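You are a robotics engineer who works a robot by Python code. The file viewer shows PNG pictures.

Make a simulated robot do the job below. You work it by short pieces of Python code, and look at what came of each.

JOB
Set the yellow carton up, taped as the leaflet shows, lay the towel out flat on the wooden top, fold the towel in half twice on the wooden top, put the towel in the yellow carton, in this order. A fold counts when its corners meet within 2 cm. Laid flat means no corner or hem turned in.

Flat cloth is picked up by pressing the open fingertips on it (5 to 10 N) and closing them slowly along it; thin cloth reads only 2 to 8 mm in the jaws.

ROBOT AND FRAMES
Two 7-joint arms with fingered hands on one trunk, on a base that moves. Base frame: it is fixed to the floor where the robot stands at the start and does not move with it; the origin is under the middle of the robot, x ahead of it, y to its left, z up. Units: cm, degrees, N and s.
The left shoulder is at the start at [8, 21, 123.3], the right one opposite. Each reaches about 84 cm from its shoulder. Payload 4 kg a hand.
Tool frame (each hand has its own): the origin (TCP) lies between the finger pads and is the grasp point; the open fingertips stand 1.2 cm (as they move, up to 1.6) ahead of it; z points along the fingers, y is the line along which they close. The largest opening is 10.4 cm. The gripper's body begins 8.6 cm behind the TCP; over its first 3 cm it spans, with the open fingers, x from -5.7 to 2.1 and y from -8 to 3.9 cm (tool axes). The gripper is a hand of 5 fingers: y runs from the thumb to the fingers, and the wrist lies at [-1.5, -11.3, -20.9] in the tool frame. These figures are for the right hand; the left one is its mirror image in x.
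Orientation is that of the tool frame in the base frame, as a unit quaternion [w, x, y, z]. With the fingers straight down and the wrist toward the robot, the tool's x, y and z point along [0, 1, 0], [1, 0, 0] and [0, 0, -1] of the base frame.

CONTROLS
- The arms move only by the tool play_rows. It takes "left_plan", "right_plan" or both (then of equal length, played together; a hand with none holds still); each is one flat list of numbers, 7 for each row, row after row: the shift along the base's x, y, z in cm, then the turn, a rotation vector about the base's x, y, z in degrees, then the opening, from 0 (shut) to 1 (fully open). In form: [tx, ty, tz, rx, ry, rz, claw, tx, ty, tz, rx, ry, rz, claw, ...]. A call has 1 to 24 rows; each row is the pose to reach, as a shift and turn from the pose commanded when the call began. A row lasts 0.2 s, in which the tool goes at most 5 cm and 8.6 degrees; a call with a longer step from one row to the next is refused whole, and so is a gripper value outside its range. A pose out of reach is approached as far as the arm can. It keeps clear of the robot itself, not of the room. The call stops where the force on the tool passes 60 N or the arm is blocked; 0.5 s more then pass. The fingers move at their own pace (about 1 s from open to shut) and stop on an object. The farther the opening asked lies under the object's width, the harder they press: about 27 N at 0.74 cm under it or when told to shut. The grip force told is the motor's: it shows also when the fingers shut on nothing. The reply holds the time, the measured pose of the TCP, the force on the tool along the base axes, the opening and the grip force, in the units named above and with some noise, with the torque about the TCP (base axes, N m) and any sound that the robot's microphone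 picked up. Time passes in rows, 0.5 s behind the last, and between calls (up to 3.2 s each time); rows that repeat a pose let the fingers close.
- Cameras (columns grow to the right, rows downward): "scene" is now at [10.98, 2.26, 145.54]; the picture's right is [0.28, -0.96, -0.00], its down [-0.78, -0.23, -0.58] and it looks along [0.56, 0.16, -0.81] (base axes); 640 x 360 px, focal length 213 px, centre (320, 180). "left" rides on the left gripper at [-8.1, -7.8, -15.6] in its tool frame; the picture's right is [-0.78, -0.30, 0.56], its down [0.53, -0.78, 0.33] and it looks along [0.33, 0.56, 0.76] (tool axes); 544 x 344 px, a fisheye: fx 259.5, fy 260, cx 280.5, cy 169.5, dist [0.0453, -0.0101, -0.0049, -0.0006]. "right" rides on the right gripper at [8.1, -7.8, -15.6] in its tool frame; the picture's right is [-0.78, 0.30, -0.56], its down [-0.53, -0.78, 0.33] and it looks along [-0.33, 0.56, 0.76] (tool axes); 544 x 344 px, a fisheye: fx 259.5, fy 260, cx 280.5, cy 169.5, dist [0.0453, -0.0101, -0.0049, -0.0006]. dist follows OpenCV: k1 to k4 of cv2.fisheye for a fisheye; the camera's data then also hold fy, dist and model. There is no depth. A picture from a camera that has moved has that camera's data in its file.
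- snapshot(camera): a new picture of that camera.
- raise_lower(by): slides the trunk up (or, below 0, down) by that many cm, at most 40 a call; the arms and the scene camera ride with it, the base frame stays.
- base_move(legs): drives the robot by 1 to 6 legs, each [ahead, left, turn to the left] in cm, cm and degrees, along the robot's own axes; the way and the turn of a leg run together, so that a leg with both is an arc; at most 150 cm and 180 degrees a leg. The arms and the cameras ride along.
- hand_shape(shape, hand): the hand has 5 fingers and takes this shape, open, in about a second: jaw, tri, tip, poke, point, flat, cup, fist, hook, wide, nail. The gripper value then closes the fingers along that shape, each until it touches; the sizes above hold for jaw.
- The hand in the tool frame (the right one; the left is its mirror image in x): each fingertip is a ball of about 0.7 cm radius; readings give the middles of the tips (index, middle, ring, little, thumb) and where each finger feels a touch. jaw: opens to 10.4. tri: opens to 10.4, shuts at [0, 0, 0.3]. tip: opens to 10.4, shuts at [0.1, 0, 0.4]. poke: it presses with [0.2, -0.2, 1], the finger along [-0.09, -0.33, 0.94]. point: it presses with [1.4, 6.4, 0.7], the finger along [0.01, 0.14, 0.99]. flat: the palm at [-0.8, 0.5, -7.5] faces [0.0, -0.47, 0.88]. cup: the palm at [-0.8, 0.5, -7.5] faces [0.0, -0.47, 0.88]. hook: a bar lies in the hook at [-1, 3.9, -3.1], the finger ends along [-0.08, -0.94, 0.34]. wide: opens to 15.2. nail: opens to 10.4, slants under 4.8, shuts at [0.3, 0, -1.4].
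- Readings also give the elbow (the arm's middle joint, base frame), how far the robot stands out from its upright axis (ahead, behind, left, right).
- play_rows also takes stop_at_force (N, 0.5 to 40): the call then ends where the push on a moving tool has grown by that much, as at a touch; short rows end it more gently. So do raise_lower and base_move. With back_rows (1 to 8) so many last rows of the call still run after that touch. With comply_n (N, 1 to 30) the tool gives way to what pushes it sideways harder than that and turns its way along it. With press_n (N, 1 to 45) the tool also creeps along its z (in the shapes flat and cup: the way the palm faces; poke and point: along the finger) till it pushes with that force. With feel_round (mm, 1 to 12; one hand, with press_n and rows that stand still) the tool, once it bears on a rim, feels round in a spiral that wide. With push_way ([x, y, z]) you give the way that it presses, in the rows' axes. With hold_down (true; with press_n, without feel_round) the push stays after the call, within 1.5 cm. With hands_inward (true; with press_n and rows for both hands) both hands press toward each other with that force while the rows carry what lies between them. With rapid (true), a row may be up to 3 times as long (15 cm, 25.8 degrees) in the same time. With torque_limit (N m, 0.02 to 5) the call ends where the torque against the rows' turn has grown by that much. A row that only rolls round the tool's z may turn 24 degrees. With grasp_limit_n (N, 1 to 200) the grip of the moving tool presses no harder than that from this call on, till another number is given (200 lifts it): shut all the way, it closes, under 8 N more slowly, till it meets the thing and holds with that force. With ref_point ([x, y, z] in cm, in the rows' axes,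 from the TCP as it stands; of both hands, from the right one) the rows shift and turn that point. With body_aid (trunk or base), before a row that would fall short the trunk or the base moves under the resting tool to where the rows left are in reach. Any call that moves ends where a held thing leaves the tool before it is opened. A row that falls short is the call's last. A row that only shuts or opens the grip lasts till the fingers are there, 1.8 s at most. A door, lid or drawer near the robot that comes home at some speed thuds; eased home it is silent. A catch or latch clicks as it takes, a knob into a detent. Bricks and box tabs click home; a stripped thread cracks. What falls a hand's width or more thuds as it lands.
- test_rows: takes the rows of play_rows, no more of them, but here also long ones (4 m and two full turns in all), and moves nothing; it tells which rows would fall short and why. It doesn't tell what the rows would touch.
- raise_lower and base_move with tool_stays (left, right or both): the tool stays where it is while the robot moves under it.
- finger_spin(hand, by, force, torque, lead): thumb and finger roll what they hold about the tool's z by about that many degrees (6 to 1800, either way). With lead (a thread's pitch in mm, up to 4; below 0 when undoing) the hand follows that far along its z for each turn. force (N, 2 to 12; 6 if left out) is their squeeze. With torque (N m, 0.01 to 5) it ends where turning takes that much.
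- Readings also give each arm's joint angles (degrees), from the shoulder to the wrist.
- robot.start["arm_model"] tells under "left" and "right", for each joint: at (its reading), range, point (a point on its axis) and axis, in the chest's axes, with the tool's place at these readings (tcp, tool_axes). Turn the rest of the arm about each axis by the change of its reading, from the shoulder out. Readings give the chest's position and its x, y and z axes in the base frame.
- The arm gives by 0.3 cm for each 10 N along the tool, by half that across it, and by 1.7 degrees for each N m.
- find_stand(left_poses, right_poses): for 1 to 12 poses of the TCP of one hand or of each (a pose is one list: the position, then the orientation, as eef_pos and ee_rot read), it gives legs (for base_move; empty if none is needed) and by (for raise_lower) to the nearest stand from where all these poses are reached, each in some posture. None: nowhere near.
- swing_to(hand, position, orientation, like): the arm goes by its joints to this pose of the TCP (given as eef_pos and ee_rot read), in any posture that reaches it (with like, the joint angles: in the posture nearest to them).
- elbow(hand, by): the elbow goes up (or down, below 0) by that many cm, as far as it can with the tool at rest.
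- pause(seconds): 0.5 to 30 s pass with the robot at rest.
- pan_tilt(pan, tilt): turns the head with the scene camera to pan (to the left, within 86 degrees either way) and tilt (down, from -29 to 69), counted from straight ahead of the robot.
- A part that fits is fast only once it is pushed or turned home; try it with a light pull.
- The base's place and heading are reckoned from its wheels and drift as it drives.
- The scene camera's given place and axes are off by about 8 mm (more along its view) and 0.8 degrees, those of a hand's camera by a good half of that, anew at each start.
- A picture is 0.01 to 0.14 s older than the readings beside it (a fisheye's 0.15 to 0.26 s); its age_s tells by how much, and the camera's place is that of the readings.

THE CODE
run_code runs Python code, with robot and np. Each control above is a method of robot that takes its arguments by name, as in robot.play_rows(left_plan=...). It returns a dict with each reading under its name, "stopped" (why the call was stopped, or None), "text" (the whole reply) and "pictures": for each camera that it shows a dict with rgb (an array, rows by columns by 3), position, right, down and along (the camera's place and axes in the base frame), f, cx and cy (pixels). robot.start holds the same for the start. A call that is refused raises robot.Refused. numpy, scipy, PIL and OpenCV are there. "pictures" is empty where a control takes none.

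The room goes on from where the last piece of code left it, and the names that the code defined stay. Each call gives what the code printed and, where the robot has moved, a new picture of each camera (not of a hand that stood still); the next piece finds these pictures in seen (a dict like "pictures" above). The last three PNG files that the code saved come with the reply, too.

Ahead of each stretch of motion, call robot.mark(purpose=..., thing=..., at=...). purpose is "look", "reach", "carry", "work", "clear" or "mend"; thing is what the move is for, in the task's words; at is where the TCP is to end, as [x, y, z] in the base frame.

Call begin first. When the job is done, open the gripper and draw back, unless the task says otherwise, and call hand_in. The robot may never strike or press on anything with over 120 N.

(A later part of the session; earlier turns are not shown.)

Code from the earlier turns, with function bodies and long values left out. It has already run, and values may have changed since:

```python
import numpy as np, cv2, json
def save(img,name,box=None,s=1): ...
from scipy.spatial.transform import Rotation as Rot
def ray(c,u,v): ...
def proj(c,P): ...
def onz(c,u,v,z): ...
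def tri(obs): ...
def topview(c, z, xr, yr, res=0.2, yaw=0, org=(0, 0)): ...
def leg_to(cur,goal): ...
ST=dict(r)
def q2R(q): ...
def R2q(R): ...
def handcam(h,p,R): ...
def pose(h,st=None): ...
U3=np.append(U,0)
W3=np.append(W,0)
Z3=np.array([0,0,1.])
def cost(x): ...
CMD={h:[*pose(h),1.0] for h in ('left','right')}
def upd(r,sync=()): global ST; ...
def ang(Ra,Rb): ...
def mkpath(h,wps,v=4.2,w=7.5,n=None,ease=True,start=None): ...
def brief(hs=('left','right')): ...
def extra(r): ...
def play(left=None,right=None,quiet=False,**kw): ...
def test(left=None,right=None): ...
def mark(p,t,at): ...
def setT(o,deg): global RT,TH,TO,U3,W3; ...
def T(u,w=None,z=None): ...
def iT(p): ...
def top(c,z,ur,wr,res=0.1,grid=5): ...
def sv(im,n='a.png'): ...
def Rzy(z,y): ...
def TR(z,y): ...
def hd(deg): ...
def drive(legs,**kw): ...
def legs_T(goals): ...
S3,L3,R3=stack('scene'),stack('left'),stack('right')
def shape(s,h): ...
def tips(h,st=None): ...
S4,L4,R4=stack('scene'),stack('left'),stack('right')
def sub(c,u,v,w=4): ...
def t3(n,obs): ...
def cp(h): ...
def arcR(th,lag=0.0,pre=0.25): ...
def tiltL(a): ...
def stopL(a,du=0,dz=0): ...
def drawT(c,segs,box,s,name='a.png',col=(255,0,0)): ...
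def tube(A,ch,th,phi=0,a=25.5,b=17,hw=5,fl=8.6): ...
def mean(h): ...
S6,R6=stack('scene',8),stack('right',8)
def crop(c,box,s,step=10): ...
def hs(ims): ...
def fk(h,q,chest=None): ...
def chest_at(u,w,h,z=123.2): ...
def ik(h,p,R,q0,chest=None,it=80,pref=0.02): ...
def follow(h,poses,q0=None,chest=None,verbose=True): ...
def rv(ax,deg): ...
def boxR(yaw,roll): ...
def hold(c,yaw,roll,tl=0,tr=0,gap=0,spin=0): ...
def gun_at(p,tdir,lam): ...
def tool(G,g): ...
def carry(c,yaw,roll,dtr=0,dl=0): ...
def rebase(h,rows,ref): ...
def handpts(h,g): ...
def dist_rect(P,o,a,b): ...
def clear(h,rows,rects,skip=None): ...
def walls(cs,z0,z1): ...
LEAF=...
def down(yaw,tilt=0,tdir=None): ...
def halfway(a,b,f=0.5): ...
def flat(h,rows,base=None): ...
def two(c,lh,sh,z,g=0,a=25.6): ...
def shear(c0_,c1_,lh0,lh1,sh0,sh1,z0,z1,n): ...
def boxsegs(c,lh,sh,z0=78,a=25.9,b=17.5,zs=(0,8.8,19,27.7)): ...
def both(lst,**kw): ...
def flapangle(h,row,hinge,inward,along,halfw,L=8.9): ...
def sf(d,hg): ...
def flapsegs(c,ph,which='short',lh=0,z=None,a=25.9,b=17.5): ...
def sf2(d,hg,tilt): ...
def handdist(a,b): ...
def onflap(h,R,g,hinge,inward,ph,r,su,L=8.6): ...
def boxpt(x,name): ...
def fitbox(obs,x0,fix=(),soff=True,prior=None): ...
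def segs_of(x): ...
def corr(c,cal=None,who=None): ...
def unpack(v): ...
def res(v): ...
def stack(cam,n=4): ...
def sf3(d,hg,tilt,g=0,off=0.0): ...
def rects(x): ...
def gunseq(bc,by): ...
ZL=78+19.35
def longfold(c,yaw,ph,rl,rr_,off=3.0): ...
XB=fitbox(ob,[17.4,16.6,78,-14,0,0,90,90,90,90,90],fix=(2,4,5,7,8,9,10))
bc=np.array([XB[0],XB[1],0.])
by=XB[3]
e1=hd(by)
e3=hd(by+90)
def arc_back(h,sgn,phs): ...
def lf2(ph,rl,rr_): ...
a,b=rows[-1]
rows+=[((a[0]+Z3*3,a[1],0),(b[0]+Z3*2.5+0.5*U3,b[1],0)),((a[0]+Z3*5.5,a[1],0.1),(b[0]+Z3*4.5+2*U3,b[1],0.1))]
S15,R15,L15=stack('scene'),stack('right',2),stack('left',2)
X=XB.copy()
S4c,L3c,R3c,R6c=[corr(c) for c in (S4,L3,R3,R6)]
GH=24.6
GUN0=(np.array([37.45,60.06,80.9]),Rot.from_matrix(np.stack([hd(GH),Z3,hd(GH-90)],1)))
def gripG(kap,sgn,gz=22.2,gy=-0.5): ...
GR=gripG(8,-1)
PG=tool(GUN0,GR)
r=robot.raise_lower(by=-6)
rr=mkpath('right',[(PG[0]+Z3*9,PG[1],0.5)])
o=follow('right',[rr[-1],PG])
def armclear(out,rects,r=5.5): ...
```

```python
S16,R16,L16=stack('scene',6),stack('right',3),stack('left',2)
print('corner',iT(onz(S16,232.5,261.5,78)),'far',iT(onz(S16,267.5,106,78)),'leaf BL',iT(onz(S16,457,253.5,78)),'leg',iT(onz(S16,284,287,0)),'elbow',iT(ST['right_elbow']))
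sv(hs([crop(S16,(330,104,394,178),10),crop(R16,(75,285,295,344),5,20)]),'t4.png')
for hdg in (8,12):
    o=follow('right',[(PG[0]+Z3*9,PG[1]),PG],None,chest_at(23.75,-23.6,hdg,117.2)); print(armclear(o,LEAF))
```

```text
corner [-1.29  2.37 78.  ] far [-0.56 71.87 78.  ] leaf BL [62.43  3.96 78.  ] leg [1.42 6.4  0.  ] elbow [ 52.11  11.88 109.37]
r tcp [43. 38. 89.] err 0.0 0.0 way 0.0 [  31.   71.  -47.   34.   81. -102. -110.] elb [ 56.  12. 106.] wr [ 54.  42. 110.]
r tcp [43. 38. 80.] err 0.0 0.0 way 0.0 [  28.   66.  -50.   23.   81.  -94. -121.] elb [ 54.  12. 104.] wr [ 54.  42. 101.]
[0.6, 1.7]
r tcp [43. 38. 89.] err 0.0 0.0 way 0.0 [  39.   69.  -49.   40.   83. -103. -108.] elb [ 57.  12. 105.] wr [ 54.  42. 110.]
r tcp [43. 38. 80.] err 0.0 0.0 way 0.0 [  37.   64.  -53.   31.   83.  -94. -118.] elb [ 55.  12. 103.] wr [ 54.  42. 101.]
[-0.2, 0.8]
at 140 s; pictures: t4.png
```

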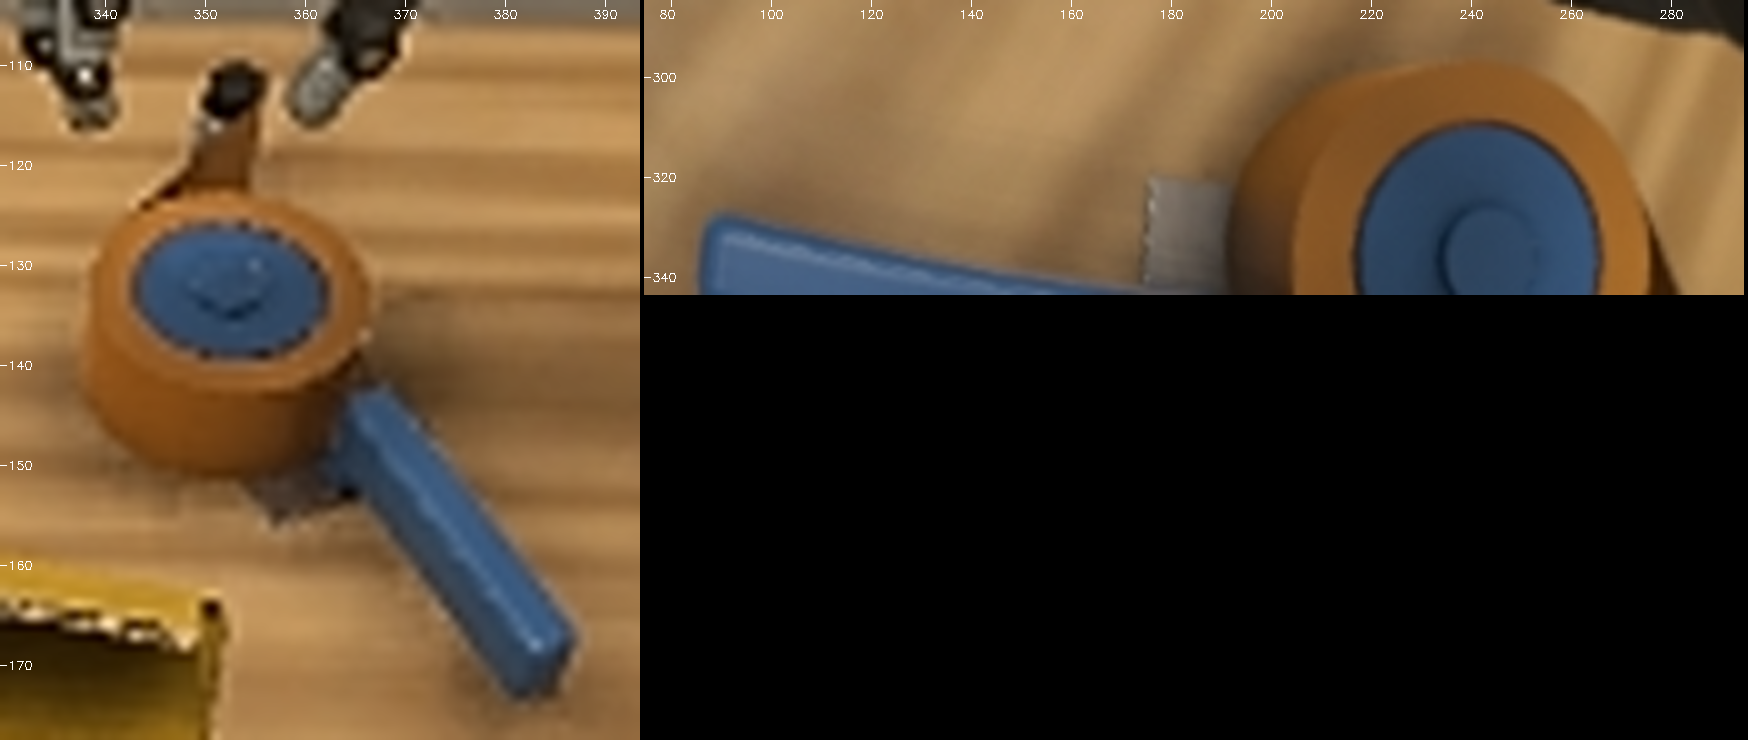

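```python
ro=iT(onz(S16,352.7,112.3,83.5)); hb=iT(onz(S16,352.4,131.8,83.8)); hf=iT(onz(S16,366.5,143.7,82.4)); he=iT(onz(S16,384.8,166.8,82.2))
print(ro,hb,hf,he,iT(onz(R16,244,336,83.8)),iT(onz(R16,88,329,82.2)))
d=np.mean([ro-[37.45,60.06,83.5],hb-[35.93,48.35,83.8],hf-[40.78,43.35,82.4],he-[45.85,32.3,82.2]],0); print(d)
GUN0=(GUN0[0]+d*[1,1,0],GUN0[1])
GR=gripG(14,-1,22.5,-0.6); PG=tool(GUN0,GR); print(iT(PG[0]))
rr=mkpath('right',[(PG[0]+Z3*7,PG[1],0.45)])
o=follow('right',[rr[len(rr)//2],rr[-1],PG]); print(armclear(o,LEAF)); t=test(None,rr+[PG+(0.45,)])
if 'every row' in t['text']:
    play(None,rr); print(iT(ST['right_elbow']))
```

```text
[37.28 59.67 83.5 ] [36.02 47.87 83.8 ] [40.96 42.96 82.4 ] [45.88 32.19 82.2 ] [36.29 47.84 83.8 ] [45.38 31.15 82.2 ]
[ 0.03 -0.34  0.  ]
[43.28 37.63 80.3 ]
r tcp [40. 37. 91.] err 0.0 0.0 way 0.0 [  20.   71.  -42.   35.   82.  -98. -105.] elb [ 55.  10. 106.] wr [ 53.  39. 112.]
r tcp [43. 38. 87.] err 0.0 0.0 way 0.0 [  22.   69.  -45.   31.   80.  -96. -117.] elb [ 56.   9. 105.] wr [ 55.  39. 108.]
r tcp [43. 38. 80.] err 0.0 0.1 way 0.0 [  19.   66.  -46.   21.   80.  -90. -126.] elb [ 55.   9. 104.] wr [ 55.  39. 101.]
[1.5, 0.1, 1.1]
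every row is in reach
right fingertips at the last pose, as now bent (base frame): [[94.5, 29.1, 79.7], [94.1, 30.7, 80.1], [93.7, 32.2, 80.9], [93.2, 33.2, 82.4], [100.9, 31.4, 79.9]]
  > right joints allow a turn about the tool's z of: [280.0, -30.0]
right p [97.51 30.43 87.22] err [-0.1   0.01 -0.08] rerr 0.3 F [0.2, 0.2, -0.1] w 4.73 gf 0.1 q [21.1, 67.5, -39.4, 32.4, 75.1, -97.6, -117.0]
[ 55.91   8.59 104.63]
at 142 s; pictures: scene, right
```

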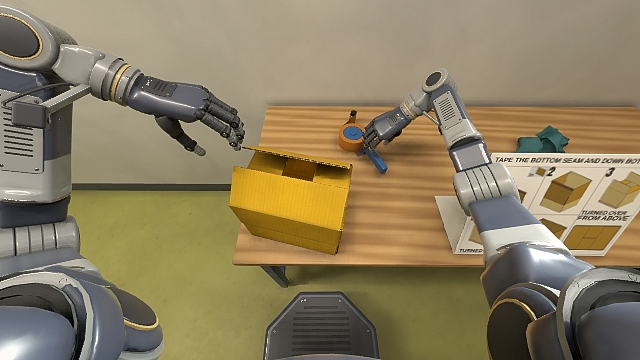

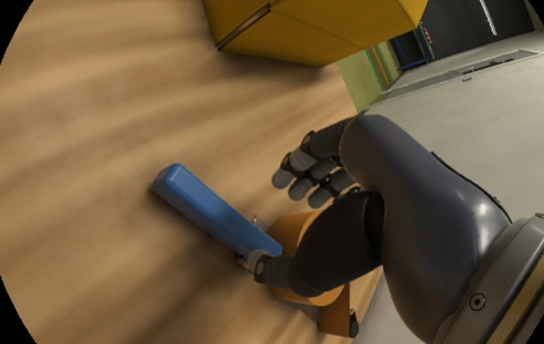

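```python
S17,R17,L17=stack('scene',4),stack('right',3),stack('left',3)
def gunsegs(G):
    p,R=G; S=[]; f=lambda x: p+R.apply(x)
    def circ(c,r,y): 
        P=[f([c[0]+r*np.cos(a),y,c[1]+r*np.sin(a)]) for a in np.linspace(0,2*np.pi,17)]; return list(zip(P,P[1:]))
    for y in(-2.6,2.6): S+=circ((0,0),1.15,y)+circ((-6.26,10.0),5.35,y)
    for x in(-4.8,-3.04):
        for y in(-1.55,1.5): S.append((f([x,y,16.2]),f([x,y,29])))
        S.append((f([x,-1.55,29]),f([x,1.5,29])))
    for y in(-1.55,1.5): S.append((f([-4.8,y,29]),f([-3.04,y,29])))
    S.append((f([-2.08,-2.6,1.6]),f([-2.08,2.6,1.6])))
    return S
sv(hs([crop(S16,(420,130,560,260),3.2,20),crop(S17,(420,130,560,260),3.2,20),crop(L17,(200,20,360,150),3.2,20)]),'t4.png')
drawT(R17,gunsegs(GUN0),(130,120,400,344),4,'t5.png')
print(iT(onz(S17,491,153,105.5)),iT(onz(S17,457,253.5,78)))
```

```text
[ 60.41  17.63 105.5 ] [62.44  3.97 78.  ]
at 142 s; pictures: t4.png, t5.png
```

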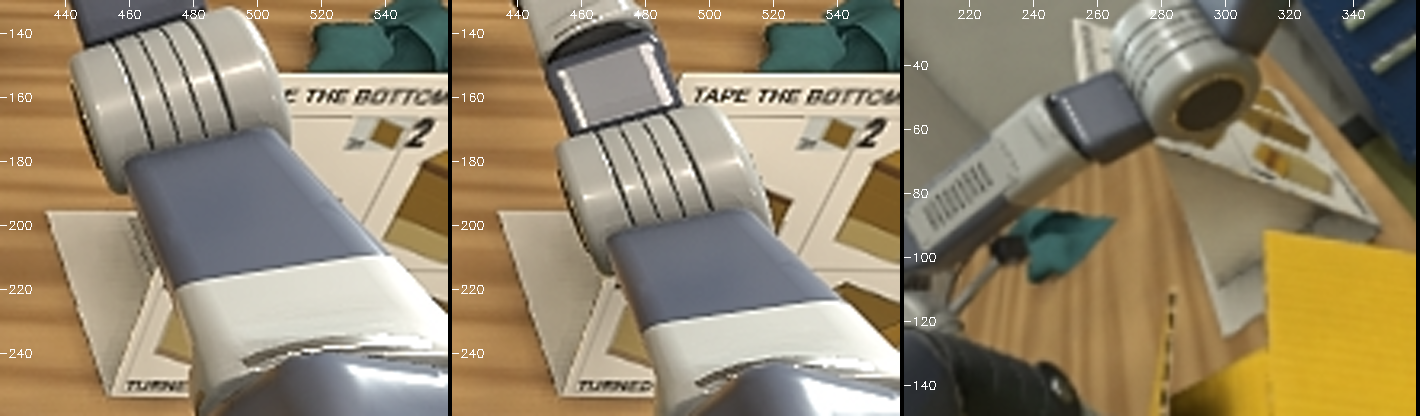

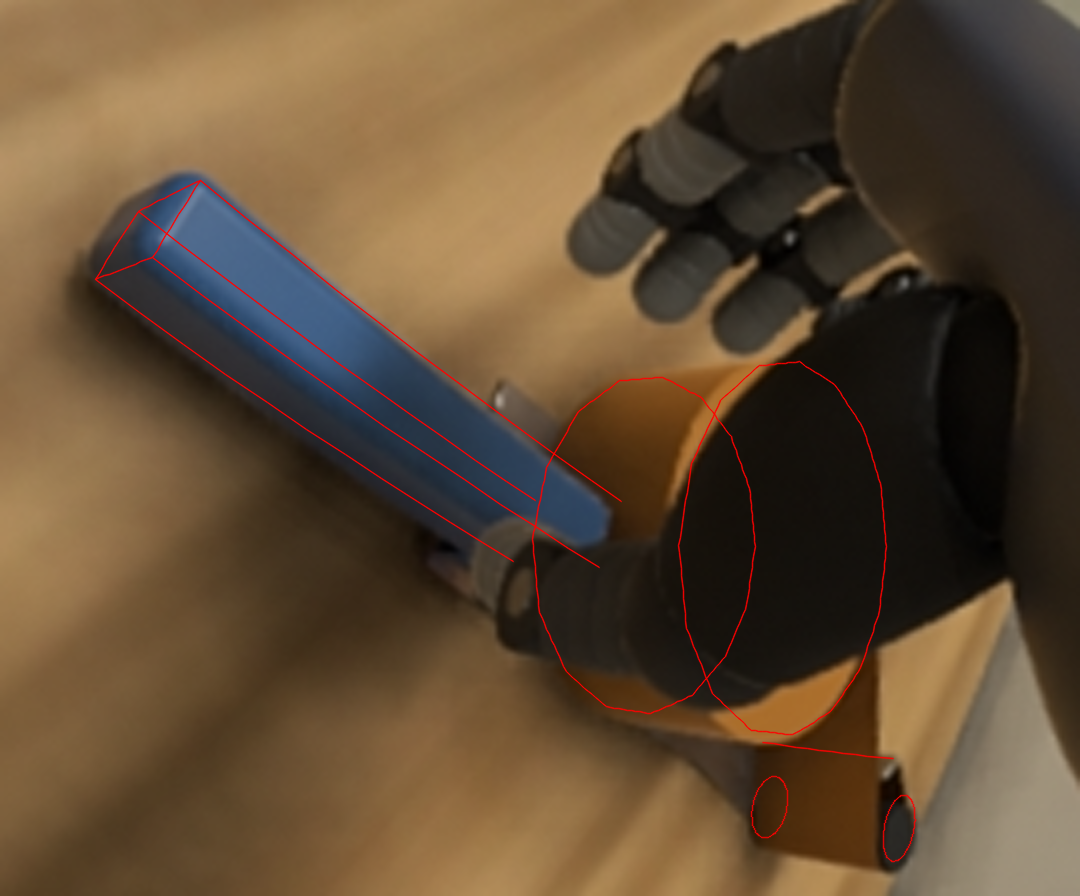

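```python
PG=(PG[0]+PG[1].apply([0,0,0])+Z3*0.05,PG[1])
rr=mkpath('right',[(PG[0],PG[1],0.42)],v=2.5)
play(None,rr+[(PG[0],PG[1],0.0)]*2,grasp_limit_n=200)
print(iT(tips('right')),ST['right_fingertips'],ST['right_wrist_torque'],iT(ST['right_elbow']))
R18=stack('right',3)
drawT(R18,gunsegs(GUN0),(100,60,400,344),3,'t5.png');
```

```text
> left_mean force: [-0.1, -0.14, -0.21]
  > right_mean force: [-0.45, -0.12, 0.18]
  > right_touch: [[0.63, 0.88, 0.4], [-1.08, 0.8, 0.28], [-2.75, 0.82, 0.1], [-4.29, 0.69, -1.25], [-0.08, -1.31, 0.27]]
  > right joints allow a turn about the tool's z of: [260.0, -10.0]
right p [97.62 30.48 80.13] err [ 0.01  0.06 -0.22] rerr 0.3 F [-0.4, -0.1, 0.7] w 1.5 gf 26.8 q [18.5, 65.1, -41.8, 22.1, 76.0, -90.5, -126.1]
[[42.28 36.61 79.62]
 [41.69 38.14 80.07]
 [41.09 39.54 80.69]
 [40.62 40.76 82.29]
 [44.96 38.41 79.81]] [[0.66, 1.37, 0.36], [-1.04, 1.25, 0.32], [-2.67, 1.21, 0.09], [-4.32, 1.12, -1.14], [0.12, -1.83, 0.3]] [0.03, -0.05, 0.13] [ 54.41   8.88 103.57]
at 145 s; pictures: scene, right, t5.png
```

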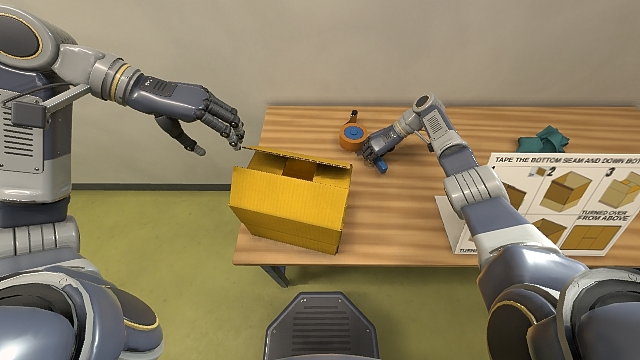

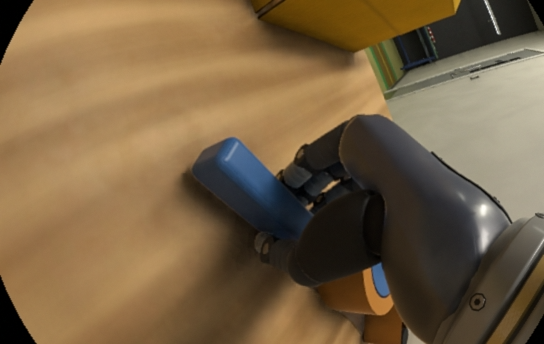

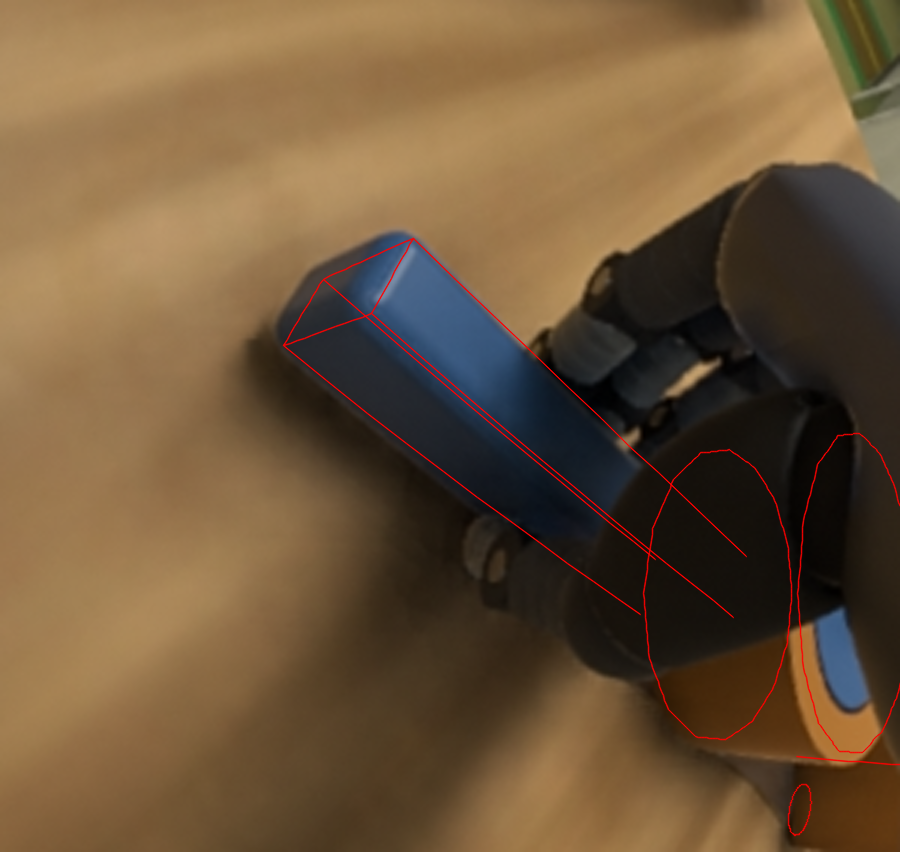

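```python
pT,RTool=pose('right'); GUNHOME=GUN0
GREL=(RTool.inv().apply(T(GUN0[0])-pT),RTool.inv()*RT*GUN0[1])     # gun frame in the tool frame
HOMEPOSE=(iT(pT),RT.inv()*RTool,list(ST['right_joint angles']),iT([*ST['robot x, y, heading'][:2],0]),ST['robot x, y, heading'][2])
def gun_now():
    p,R=pose('right'); return iT(p+R.apply(GREL[0])),RT.inv()*R*GREL[1]
def tool_for(G):
    R=RT*G[1]*GREL[1].inv(); return T(G[0])-R.apply(GREL[0]),R
mark('carry','tape gun',pT+Z3*10)
r=robot.raise_lower(by=10); upd(r,('left','right')); extra(r); brief(('right',)); print(ST['right_wrist_torque'],ST['right_fingertips'])
R19,L19=stack('right',3),stack('left',2)
sv(hs([drawT(R19,gunsegs(gun_now()),(100,60,420,344),2.6,None),drawT(stack('scene',3),gunsegs(gun_now()),(320,90,420,190),7.3,None)]),'t5.png')
```

```text
> right_touch: [[0.7, 1.07, 0.38], [-1.01, 0.93, 0.42], [-2.66, 0.81, 0.01], -, [0.19, -1.22, 0.33]]
right p [97.64 30.57 90.04] err [0. 0. 0.] rerr 0.0 F [-0.3, 0.0, -3.8] w 1.32 gf 26.7 q [18.3, 65.5, -42.5, 21.5, 76.6, -90.5, -126.0]
[-0.22, -0.12, 0.06] [[0.67, 1.43, 0.39], [-1.0, 1.43, 0.53], [-2.74, 1.26, 0.08], [-4.2, 0.96, -1.28], [0.27, -1.71, 0.17]]
at 147 s; pictures: scene, right, left, t5.png
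```

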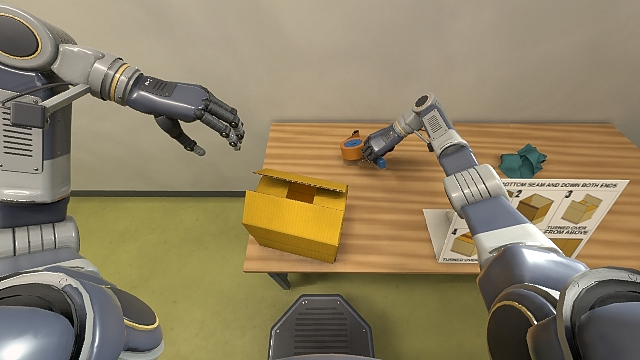

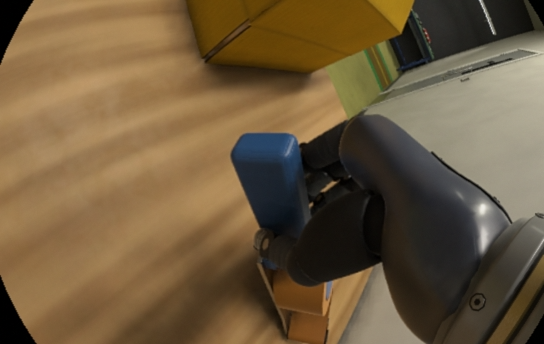

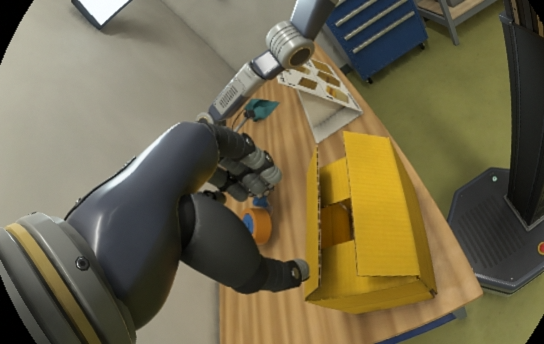

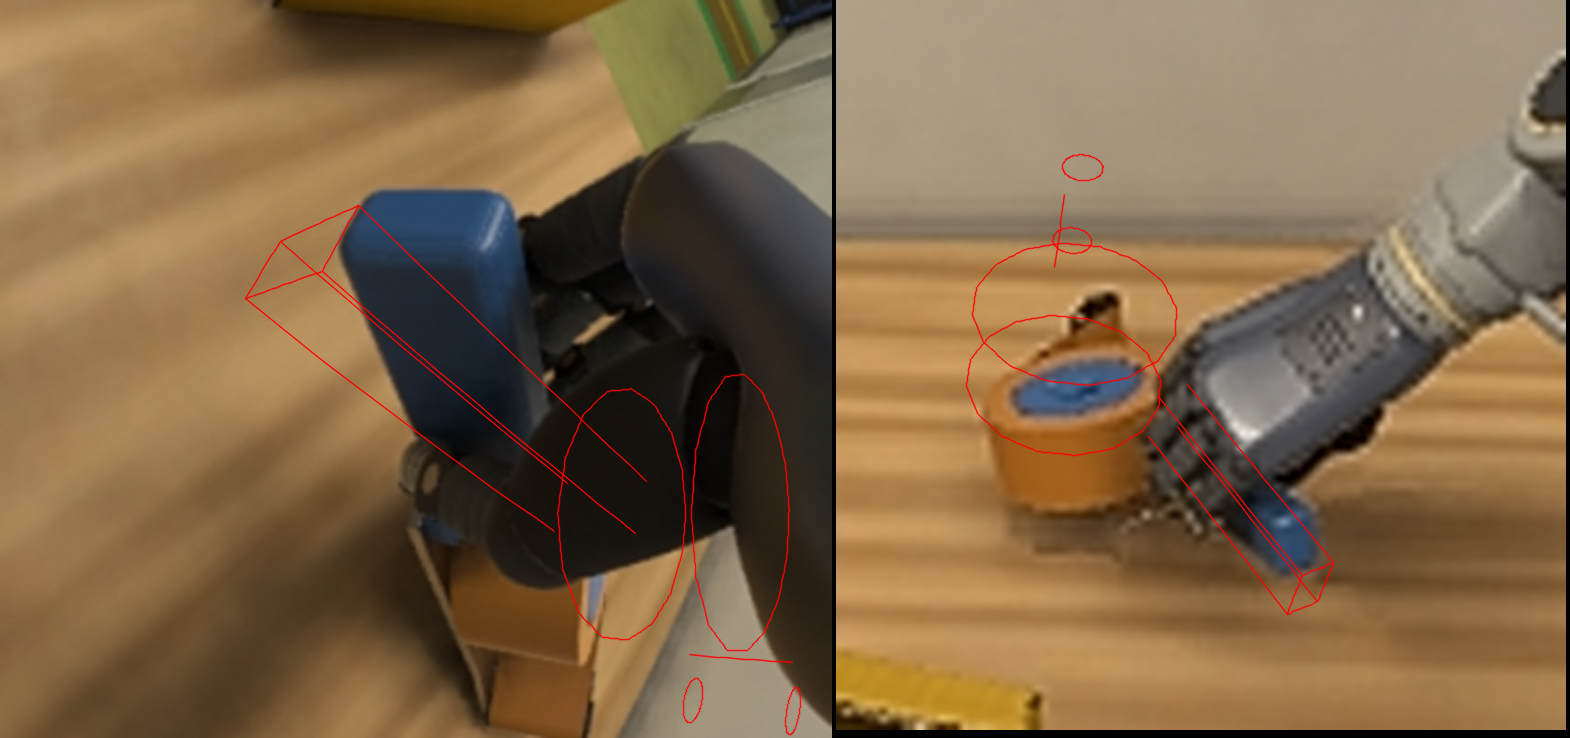

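```python
mark('mend','tape gun',pT)
r=robot.raise_lower(by=-9.7); upd(r,('left','right')); extra(r); brief(('right',)); print(ST['right_wrist_torque'])
R19=stack('right',3); S19=stack('scene',4)
sv(hs([drawT(R19,gunsegs(GUN0),(100,60,420,344),2.6,None),drawT(S19,gunsegs(GUN0),(320,100,420,190),8,None)]),'t5.png')
```

```text
> right_touch: [[0.78, 1.0, 0.47], [-0.93, 0.82, 0.4], [-2.56, 0.46, -0.12], -, [0.12, -1.33, 0.28]]
right p [97.63 30.7  80.6 ] err [0. 0. 0.] rerr 0.0 F [1.6, 1.3, 0.6] w 1.35 gf 26.8 q [18.8, 65.1, -42.1, 22.3, 76.6, -90.3, -126.0]
[0.18, 0.05, -0.16]
at 148 s; pictures: scene, right, left, t5.png
```

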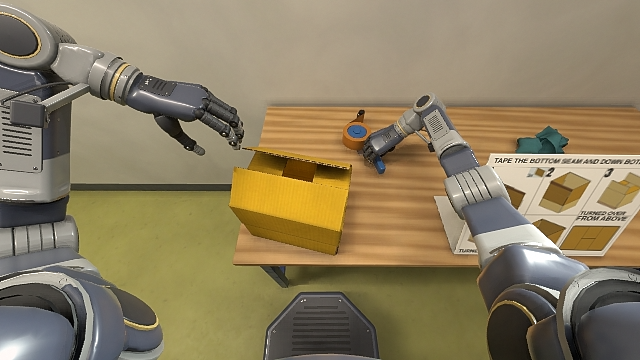

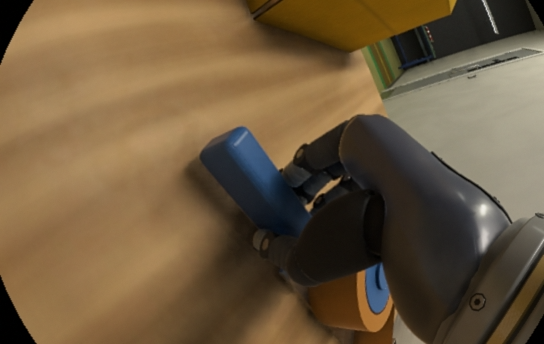

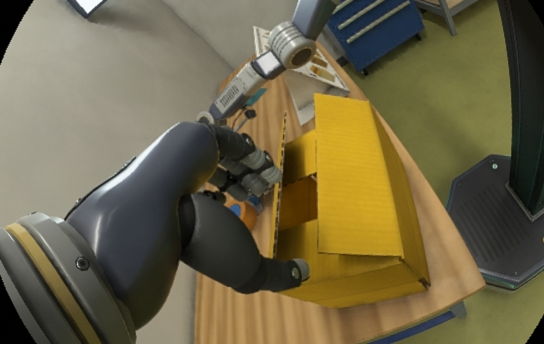

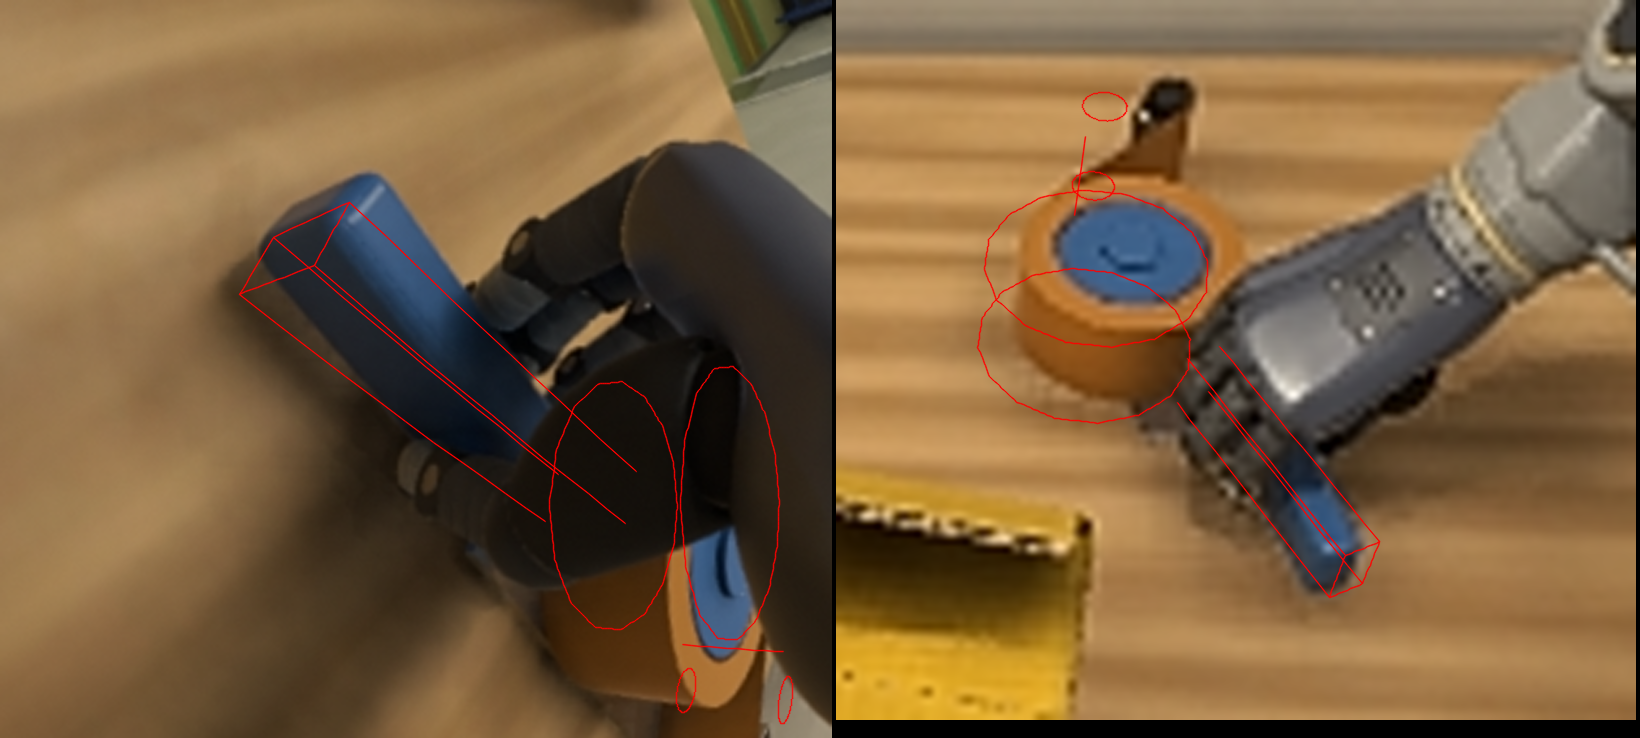

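```python
ro=iT(onz(S19,320+1168/8-.5,100+97/8-.5,83.5)); he=iT(onz(S19,320+1335/8-.5,100+545/8-.5,82.6)); hb=iT(onz(S19,320+1132/8-.5-104.5,100+243/8-.5,84))
ro=iT(onz(S19,320+(1168-836)/8-.5,100+97/8-.5,83.5)); he=iT(onz(S19,320+(1335-836)/8-.5,100+545/8-.5,82.6))
print(ro,he,hb,np.degrees(np.arctan2(*(he-ro)[1::-1]))-np.degrees(np.arctan2(-27.76,8.4)))
FT=np.array([0,0.882,0.471]); NT=np.array([0,-0.471,0.882])
def hookG(bar=(-1,1.6,-5.2),gz=22.5):
    M=np.stack([NT,-FT,[1,0,0]],0)       # rows: gun axes in tool coordinates
    R=Rot.from_matrix(M); return np.array([-3.92,0,gz])-R.apply(bar),R
HG=hookG()
GE=(np.array([48.5,18.6,80.9]),Rot.from_matrix(np.stack([hd(0),Z3,hd(-90)],1)))
ch=chest_at(23.75,-46,0,117.5)
pin=tool(GE,gripG(10,-1,22.5,-0.5)); hk=tool(GE,HG)
up=gun_at([30,12,108],hd(-135),0)
mid=(np.array([42,18,104.]),halfway(GE[1],up[1],0.3))
o=follow('right',[(CMD['right'][0]-22.4*W3,CMD['right'][1])],None,ch); o=follow('right',[pin,(pin[0]+Z3*6,pin[1]),hk,tool(mid,HG),tool(up,HG)],o[0][0],ch); print(armclear(o,LEAF))
print('taping stand')
for st in ((-33,-3,-69,120),(-36,5,-78,120),(-28,-12,-58,120)):
    print(st); ch=chest_at(*st); follow('right',[tool(G,HG) for G in gunseq(bc,by)[1:]],o[-1][0],ch)
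```

```text
[40.84 60.38 83.5 ] [44.79 31.75 82.6 ] [37.72 48.97 84.  ] -8.987932034267573
r tcp [43. 16. 81.] err 0.0 0.1 way 0.0 [  18.   66.  -42.   20.   77.  -90. -127.] elb [ 54. -13. 104.] wr [ 55.  17. 101.]
r tcp [45. -4. 80.] err 0.0 0.0 way 0.0 [ 61.  26. -56.  94.  60. -97. -86.] elb [ 56. -34.  90.] wr [ 56.  -6. 101.]
r tcp [45. -4. 86.] err 0.0 0.0 way 0.0 [  59.   34.  -54.  100.   67. -101.  -76.] elb [ 59. -32.  92.] wr [ 56.  -6. 107.]
r tcp [50. -5. 80.] err 0.0 0.0 way 0.0 [  39.   52.  -91.   89.   36. -108.  -41.] elb [ 61. -21.  99.] wr [ 37.  -3. 100.]
r tcp [ 33.  -3. 110.] err 0.0 0.0 way 0.0 [  18.   98.  -70.   64.  110. -114.   -8.] elb [ 56. -11. 121.] wr [ 34.   7. 132.]
r tcp [ 28.  12. 132.] err 0.0 0.0 way 0.0 [ 31.  80. -42.  68. 119. -59.  46.] elb [ 61. -14. 111.] wr [ 52.   7. 130.]
[14.1, 16.8, 21.0, 26.3, 20.4]
taping stand
(-33, -3, -69, 120)
r tcp [ 36.  13. 115.] err 1.3 4.5 way 1.5 [ 12.  79.  -1.   2.  97. -87.   6.] elb [ 10. -15. 113.] wr [ 40. -10. 110.]
r tcp [ 31.  14. 122.] err 0.0 0.0 way 0.2 [  8.  78.   8.  23.  84. -91.  16.] elb [ 10. -13. 112.] wr [ 39.  -8. 120.]
r tcp [ 14.  18. 122.] err 0.0 0.0 way 0.0 [ -1.  52.   1.  80.  81. -85.  38.] elb [  3. -12. 100.] wr [ 22.  -4. 122.]
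r tcp [ -8.  23. 118.] err 0.0 0.0 way 0.0 [-13.  40. -19. 117.  52. -78.  52.] elb [ -3. -10.  96.] wr [ -1.   1. 124.]
r tcp [-16.  25. 110.] err 0.0 0.0 way 0.0 [-21.  33. -38. 124.  21. -77.  47.] elb [ -6. -11.  94.] wr [-12.   4. 120.]
r tcp [-18.  26.  98.] err 0.0 0.0 way 0.0 [-20.  14. -52. 119.  -2. -62.  36.] elb [-13. -17.  91.] wr [-17.   5. 110.]
(-36, 5, -78, 120)
r tcp [ 36.  13. 115.] err 3.4 11.7 way 3.9 [  9.  80.   9.   2.  86. -86.   8.] elb [  5. -12. 113.] wr [ 35. -11. 111.]
r tcp [ 31.  14. 122.] err 1.3 4.3 way 2.6 [  7.  88.  17.   2.  75. -92.   6.] elb [  6. -11. 117.] wr [ 36.  -9. 120.]
r tcp [ 14.  18. 122.] err 0.0 0.0 way 0.0 [ -7.  58.  14.  68.  78. -97.  31.] elb [ -1.  -5. 103.] wr [ 22.  -4. 122.]
r tcp [ -8.  23. 118.] err 0.0 0.0 way 0.0 [-18.  39.  -4. 116.  64. -89.  41.] elb [-9. -6. 95.] wr [ -1.   1. 124.]
r tcp [-16.  25. 110.] err 0.0 0.0 way 0.0 [-24.  26. -23. 130.  36. -84.  31.] elb [-14.  -8.  92.] wr [-12.   4. 120.]
r tcp [-18.  26.  98.] err 0.0 0.0 way 0.0 [-25.   0. -33. 128.  15. -63.   9.] elb [-25. -16.  90.] wr [-17.   5. 110.]
(-28, -12, -58, 120)
r tcp [ 36.  13. 115.] err 0.0 0.0 way 0.0 [ 23.  66. -31.  31. 123. -76.  16.] elb [ 16. -23. 106.] wr [ 43. -10. 110.]
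r tcp [ 31.  14. 122.] err 0.0 0.0 way 0.0 [ 26.  66. -31.  53. 114. -69.  28.] elb [ 16. -24. 106.] wr [ 39.  -8. 120.]
r tcp [ 14.  18. 122.] err 0.0 0.0 way 0.0 [ 27.  55. -42.  92.  94. -54.  49.] elb [ 13. -25. 102.] wr [ 22.  -4. 122.]
r tcp [ -8.  23. 118.] err 0.0 0.0 way 0.0 [  8.  61. -59. 115.  40. -56.  87.] elb [ 14. -17. 105.] wr [ -1.   1. 124.]
r tcp [-16.  25. 110.] err 0.0 0.0 way 0.0 [ -9.  64. -72. 113.  17. -69.  89.] elb [ 11. -10. 106.] wr [-12.   4. 120.]
r tcp [-18.  26.  98.] err 0.0 0.0 way 0.0 [-15.  56. -86. 105.  -2. -70.  89.] elb [  8.  -9. 103.] wr [-17.   5. 110.]
at 148 s; pictures: none, as the robot has not moved
```

```python
mark('mend','tape gun',T(45,-4,80.4))
drive([[-22.4,0,0]])
S20=stack('scene',4)
print('corner',iT(onz(S20,240,212,78)))
brief(('right',)); print(cp('right'))
sv(crop(S20,(230,120,440,230),6),'t5.png')
```

```text
> right_touch: [[0.72, 0.9, 0.36], [-1.05, 0.83, 0.33], [-2.67, 0.58, 0.0], [-4.12, 0.58, -1.21], [0.07, -1.36, 0.3]]
None [63.96, -48.59, 80.1] [ 23.72 -46.     0.  ]
corner [-2.25 -4.03 78.  ]
right p [94.15  8.84 80.55] err [0. 0. 0.] rerr 0.0 F [-0.1, -1.5, -0.4] w 1.27 gf 27.3 q [18.6, 65.2, -42.2, 22.0, 76.5, -90.4, -126.1]
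[43.59 15.77 80.55]
at 151 s; pictures: scene, right, left, t5.png
```

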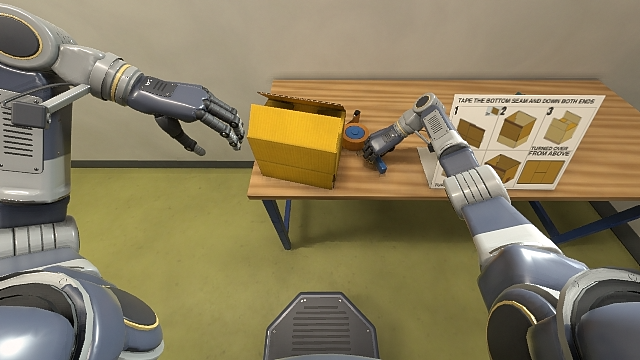

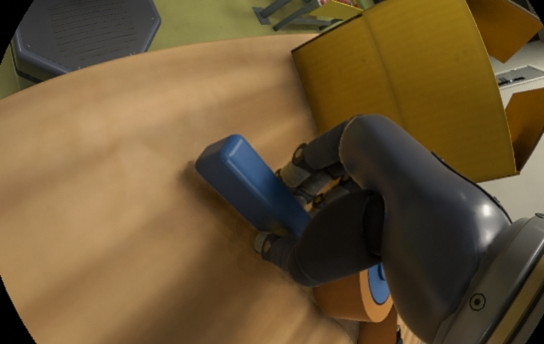

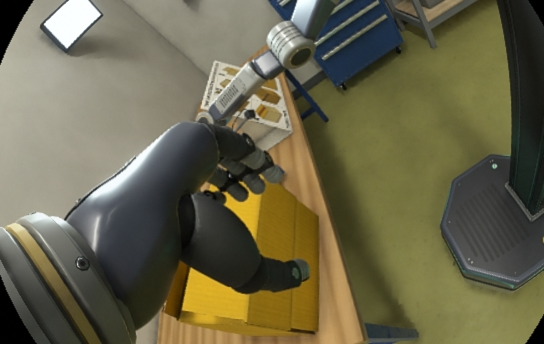

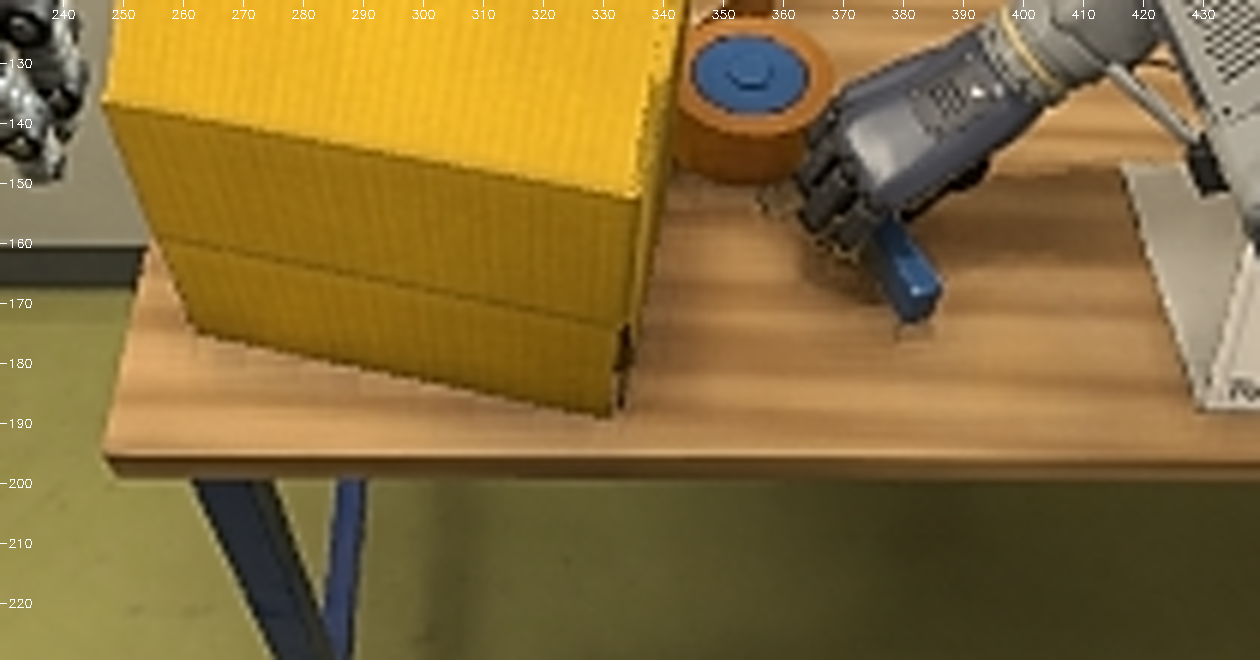

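```python
ec=iT(onz(S20,246.8,195.5,78)); ee=iT(onz(S20,390,195.8,78)); print(ec,ee)
ro=iT(onz(S20,356.3,113,83.5)); he=iT(onz(S20,383.3,166.8,82.6)); hb=iT(onz(S20,354,131.3,84)); print(ro,he,hb)
gh=np.degrees(np.arctan2(*(he-hb)[1::-1]))-np.degrees(np.arctan2(-16.05,9.92))+24.6; print('gun heading',gh)
WE=ee[1]
p,R,_=CMD['right']; R2_=rv(Z3,-gh)*R
tgt=T(45.5,WE-5.6,80.3)
rr=mkpath('right',[(T(44.5,5,80.5),halfway(R,R2_,0.6)),(tgt,R2_)],v=2.6)
test(None,rr); play(None,rr)
S21=stack('scene',4); sv(crop(S21,(320,130,440,240),7),'t5.png')
```

```text
[-1.18  2.11 78.  ] [47.3   1.37 78.  ]
[39.   37.62 83.5 ] [45.5  10.19 82.6 ] [36.87 26.29 84.  ]
gun heading 21.073103176685393
every row is in reach
right fingertips at the last pose, as now bent (base frame): [[91.1, -11.6, 79.7], [91.4, -10.0, 80.2], [91.7, -8.4, 80.9], [91.9, -7.4, 82.4], [94.3, -11.3, 79.9]]
  > right_touch: [[0.81, 0.88, 0.45], [-1.03, 0.65, 0.26], [-2.7, 0.67, 0.03], [-4.12, 0.44, -1.33], [-0.08, -1.39, 0.27]]
  > right joints allow a turn about the tool's z of: [140.0, -190.0]
right p [ 92.48 -11.17  80.25] err [-0.11  0.02 -0.05] rerr 0.4 F [0.4, 1.4, 1.3] w 1.26 gf 27.0 q [61.2, 19.7, -48.9, 97.1, 55.5, -101.4, -96.0]
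at 153 s; pictures: scene, right, t5.png
```

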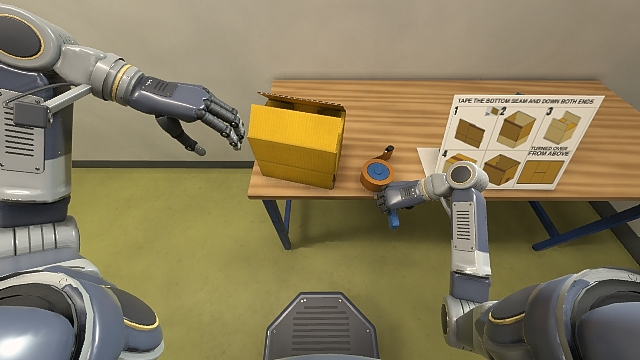

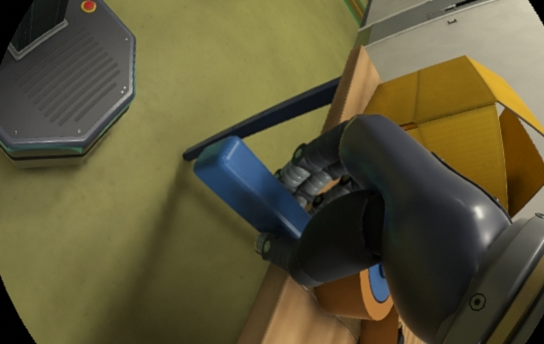

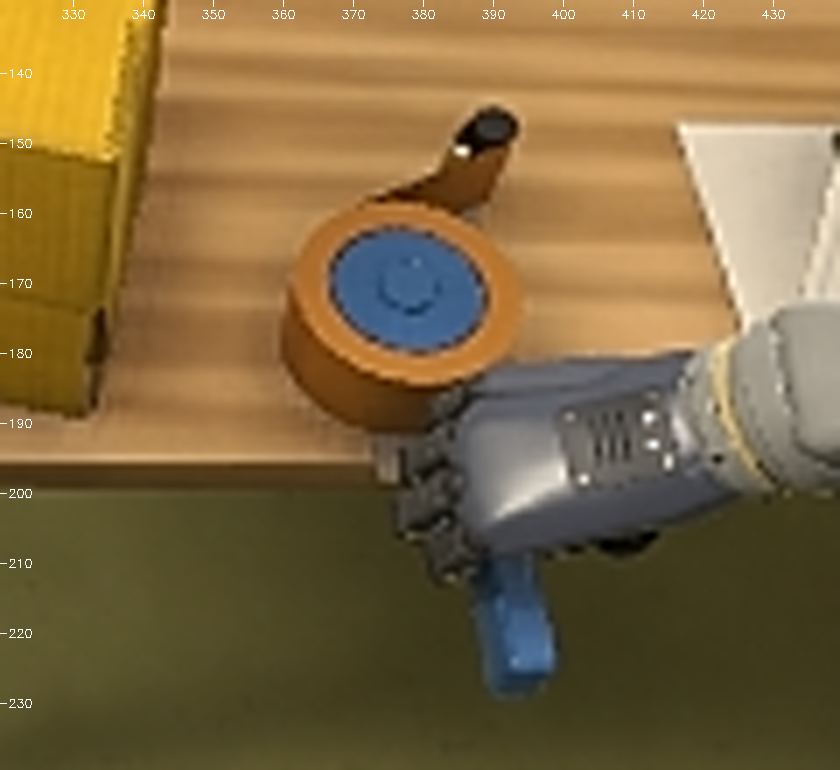

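```python
ro=iT(onz(S21,390,147.8,83.5)); he=iT(onz(S21,395,224.3,82.6)); hb=iT(onz(S21,378,170.3,84)); print(ro,he,hb)
def fitgun2d(ro,hb,he):
    A=np.array([[0,0],[-6.26,-10.0],[-3.92,-28.7]]); B=np.array([ro[:2],hb[:2],he[:2]]); a=A-A.mean(0); b=B-B.mean(0)
    th=np.arctan2((a[:,0]*b[:,1]-a[:,1]*b[:,0]).sum(),(a*b).sum()); M=np.array([[np.cos(th),-np.sin(th)],[np.sin(th),np.cos(th)]]); o=B.mean(0)-M@A.mean(0)
    print('heading',np.degrees(th).round(1),'res',np.linalg.norm(A@M.T+o-B,axis=1)); t=np.degrees(th)
    return np.array([*o,80.9]),Rot.from_matrix(np.stack([hd(t),Z3,hd(t-90)],1))
GE=fitgun2d(ro,hb,he); print(GE[0],'edge at gz',GE[0][1]-WE)
p,R,_=CMD['right']; hk=tool(GE,hookG(gz=23.5))
mark('reach','tape gun',hk[0])
pre=(T(iT(hk[0])+[-2,-6,13]),halfway(R,hk[1],0.7),0.6)
rr=[(p,R,0.25),(p,R,0.4)]+mkpath('right',[(p+Z3*5-1.5*W3,R,0.45),pre],start=(p,R,0.4))
test(None,rr); play(None,rr)
shape('hook','right'); HOOK_OPEN=np.array(ST['right_fingertips'])
S22=stack('scene',4); sv(drawT(S22,gunsegs(GE),(320,130,460,260),6,None),'t5.png')
```

```text
[49.13 18.12 83.5 ] [ 45.2  -10.76  82.6 ] [42.99  7.67 84.  ]
heading 0.1 res [0.21 0.25 0.08]
[49.14 17.92 80.9 ] edge at gz 16.551391435696708
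every row is in reach
right fingertips at the last pose, as now bent (base frame): [[93.3, -20.5, 91.5], [93.6, -18.8, 91.8], [93.6, -17.1, 92.2], [93.0, -15.7, 93.3], [95.6, -20.2, 93.8]]
  > right joints allow a turn about the tool's z of: [60.0, -180.0]
right p [ 94.2  -19.86  92.88] err [-0.02  0.09  0.02] rerr 0.1 F [0.0, -0.3, 0.5] w 6.22 gf 0.0 q [55.0, 64.1, -79.8, 123.6, 65.4, -115.3, -32.7]
right hook [[0.8, 3.37, -1.75], [-1.01, 3.73, -0.99], [-2.82, 3.39, -1.4], [-4.72, 2.59, -2.82], [4.76, 5.05, -4.17]] 4.0
at 158 s; pictures: scene, right, t5.png
```

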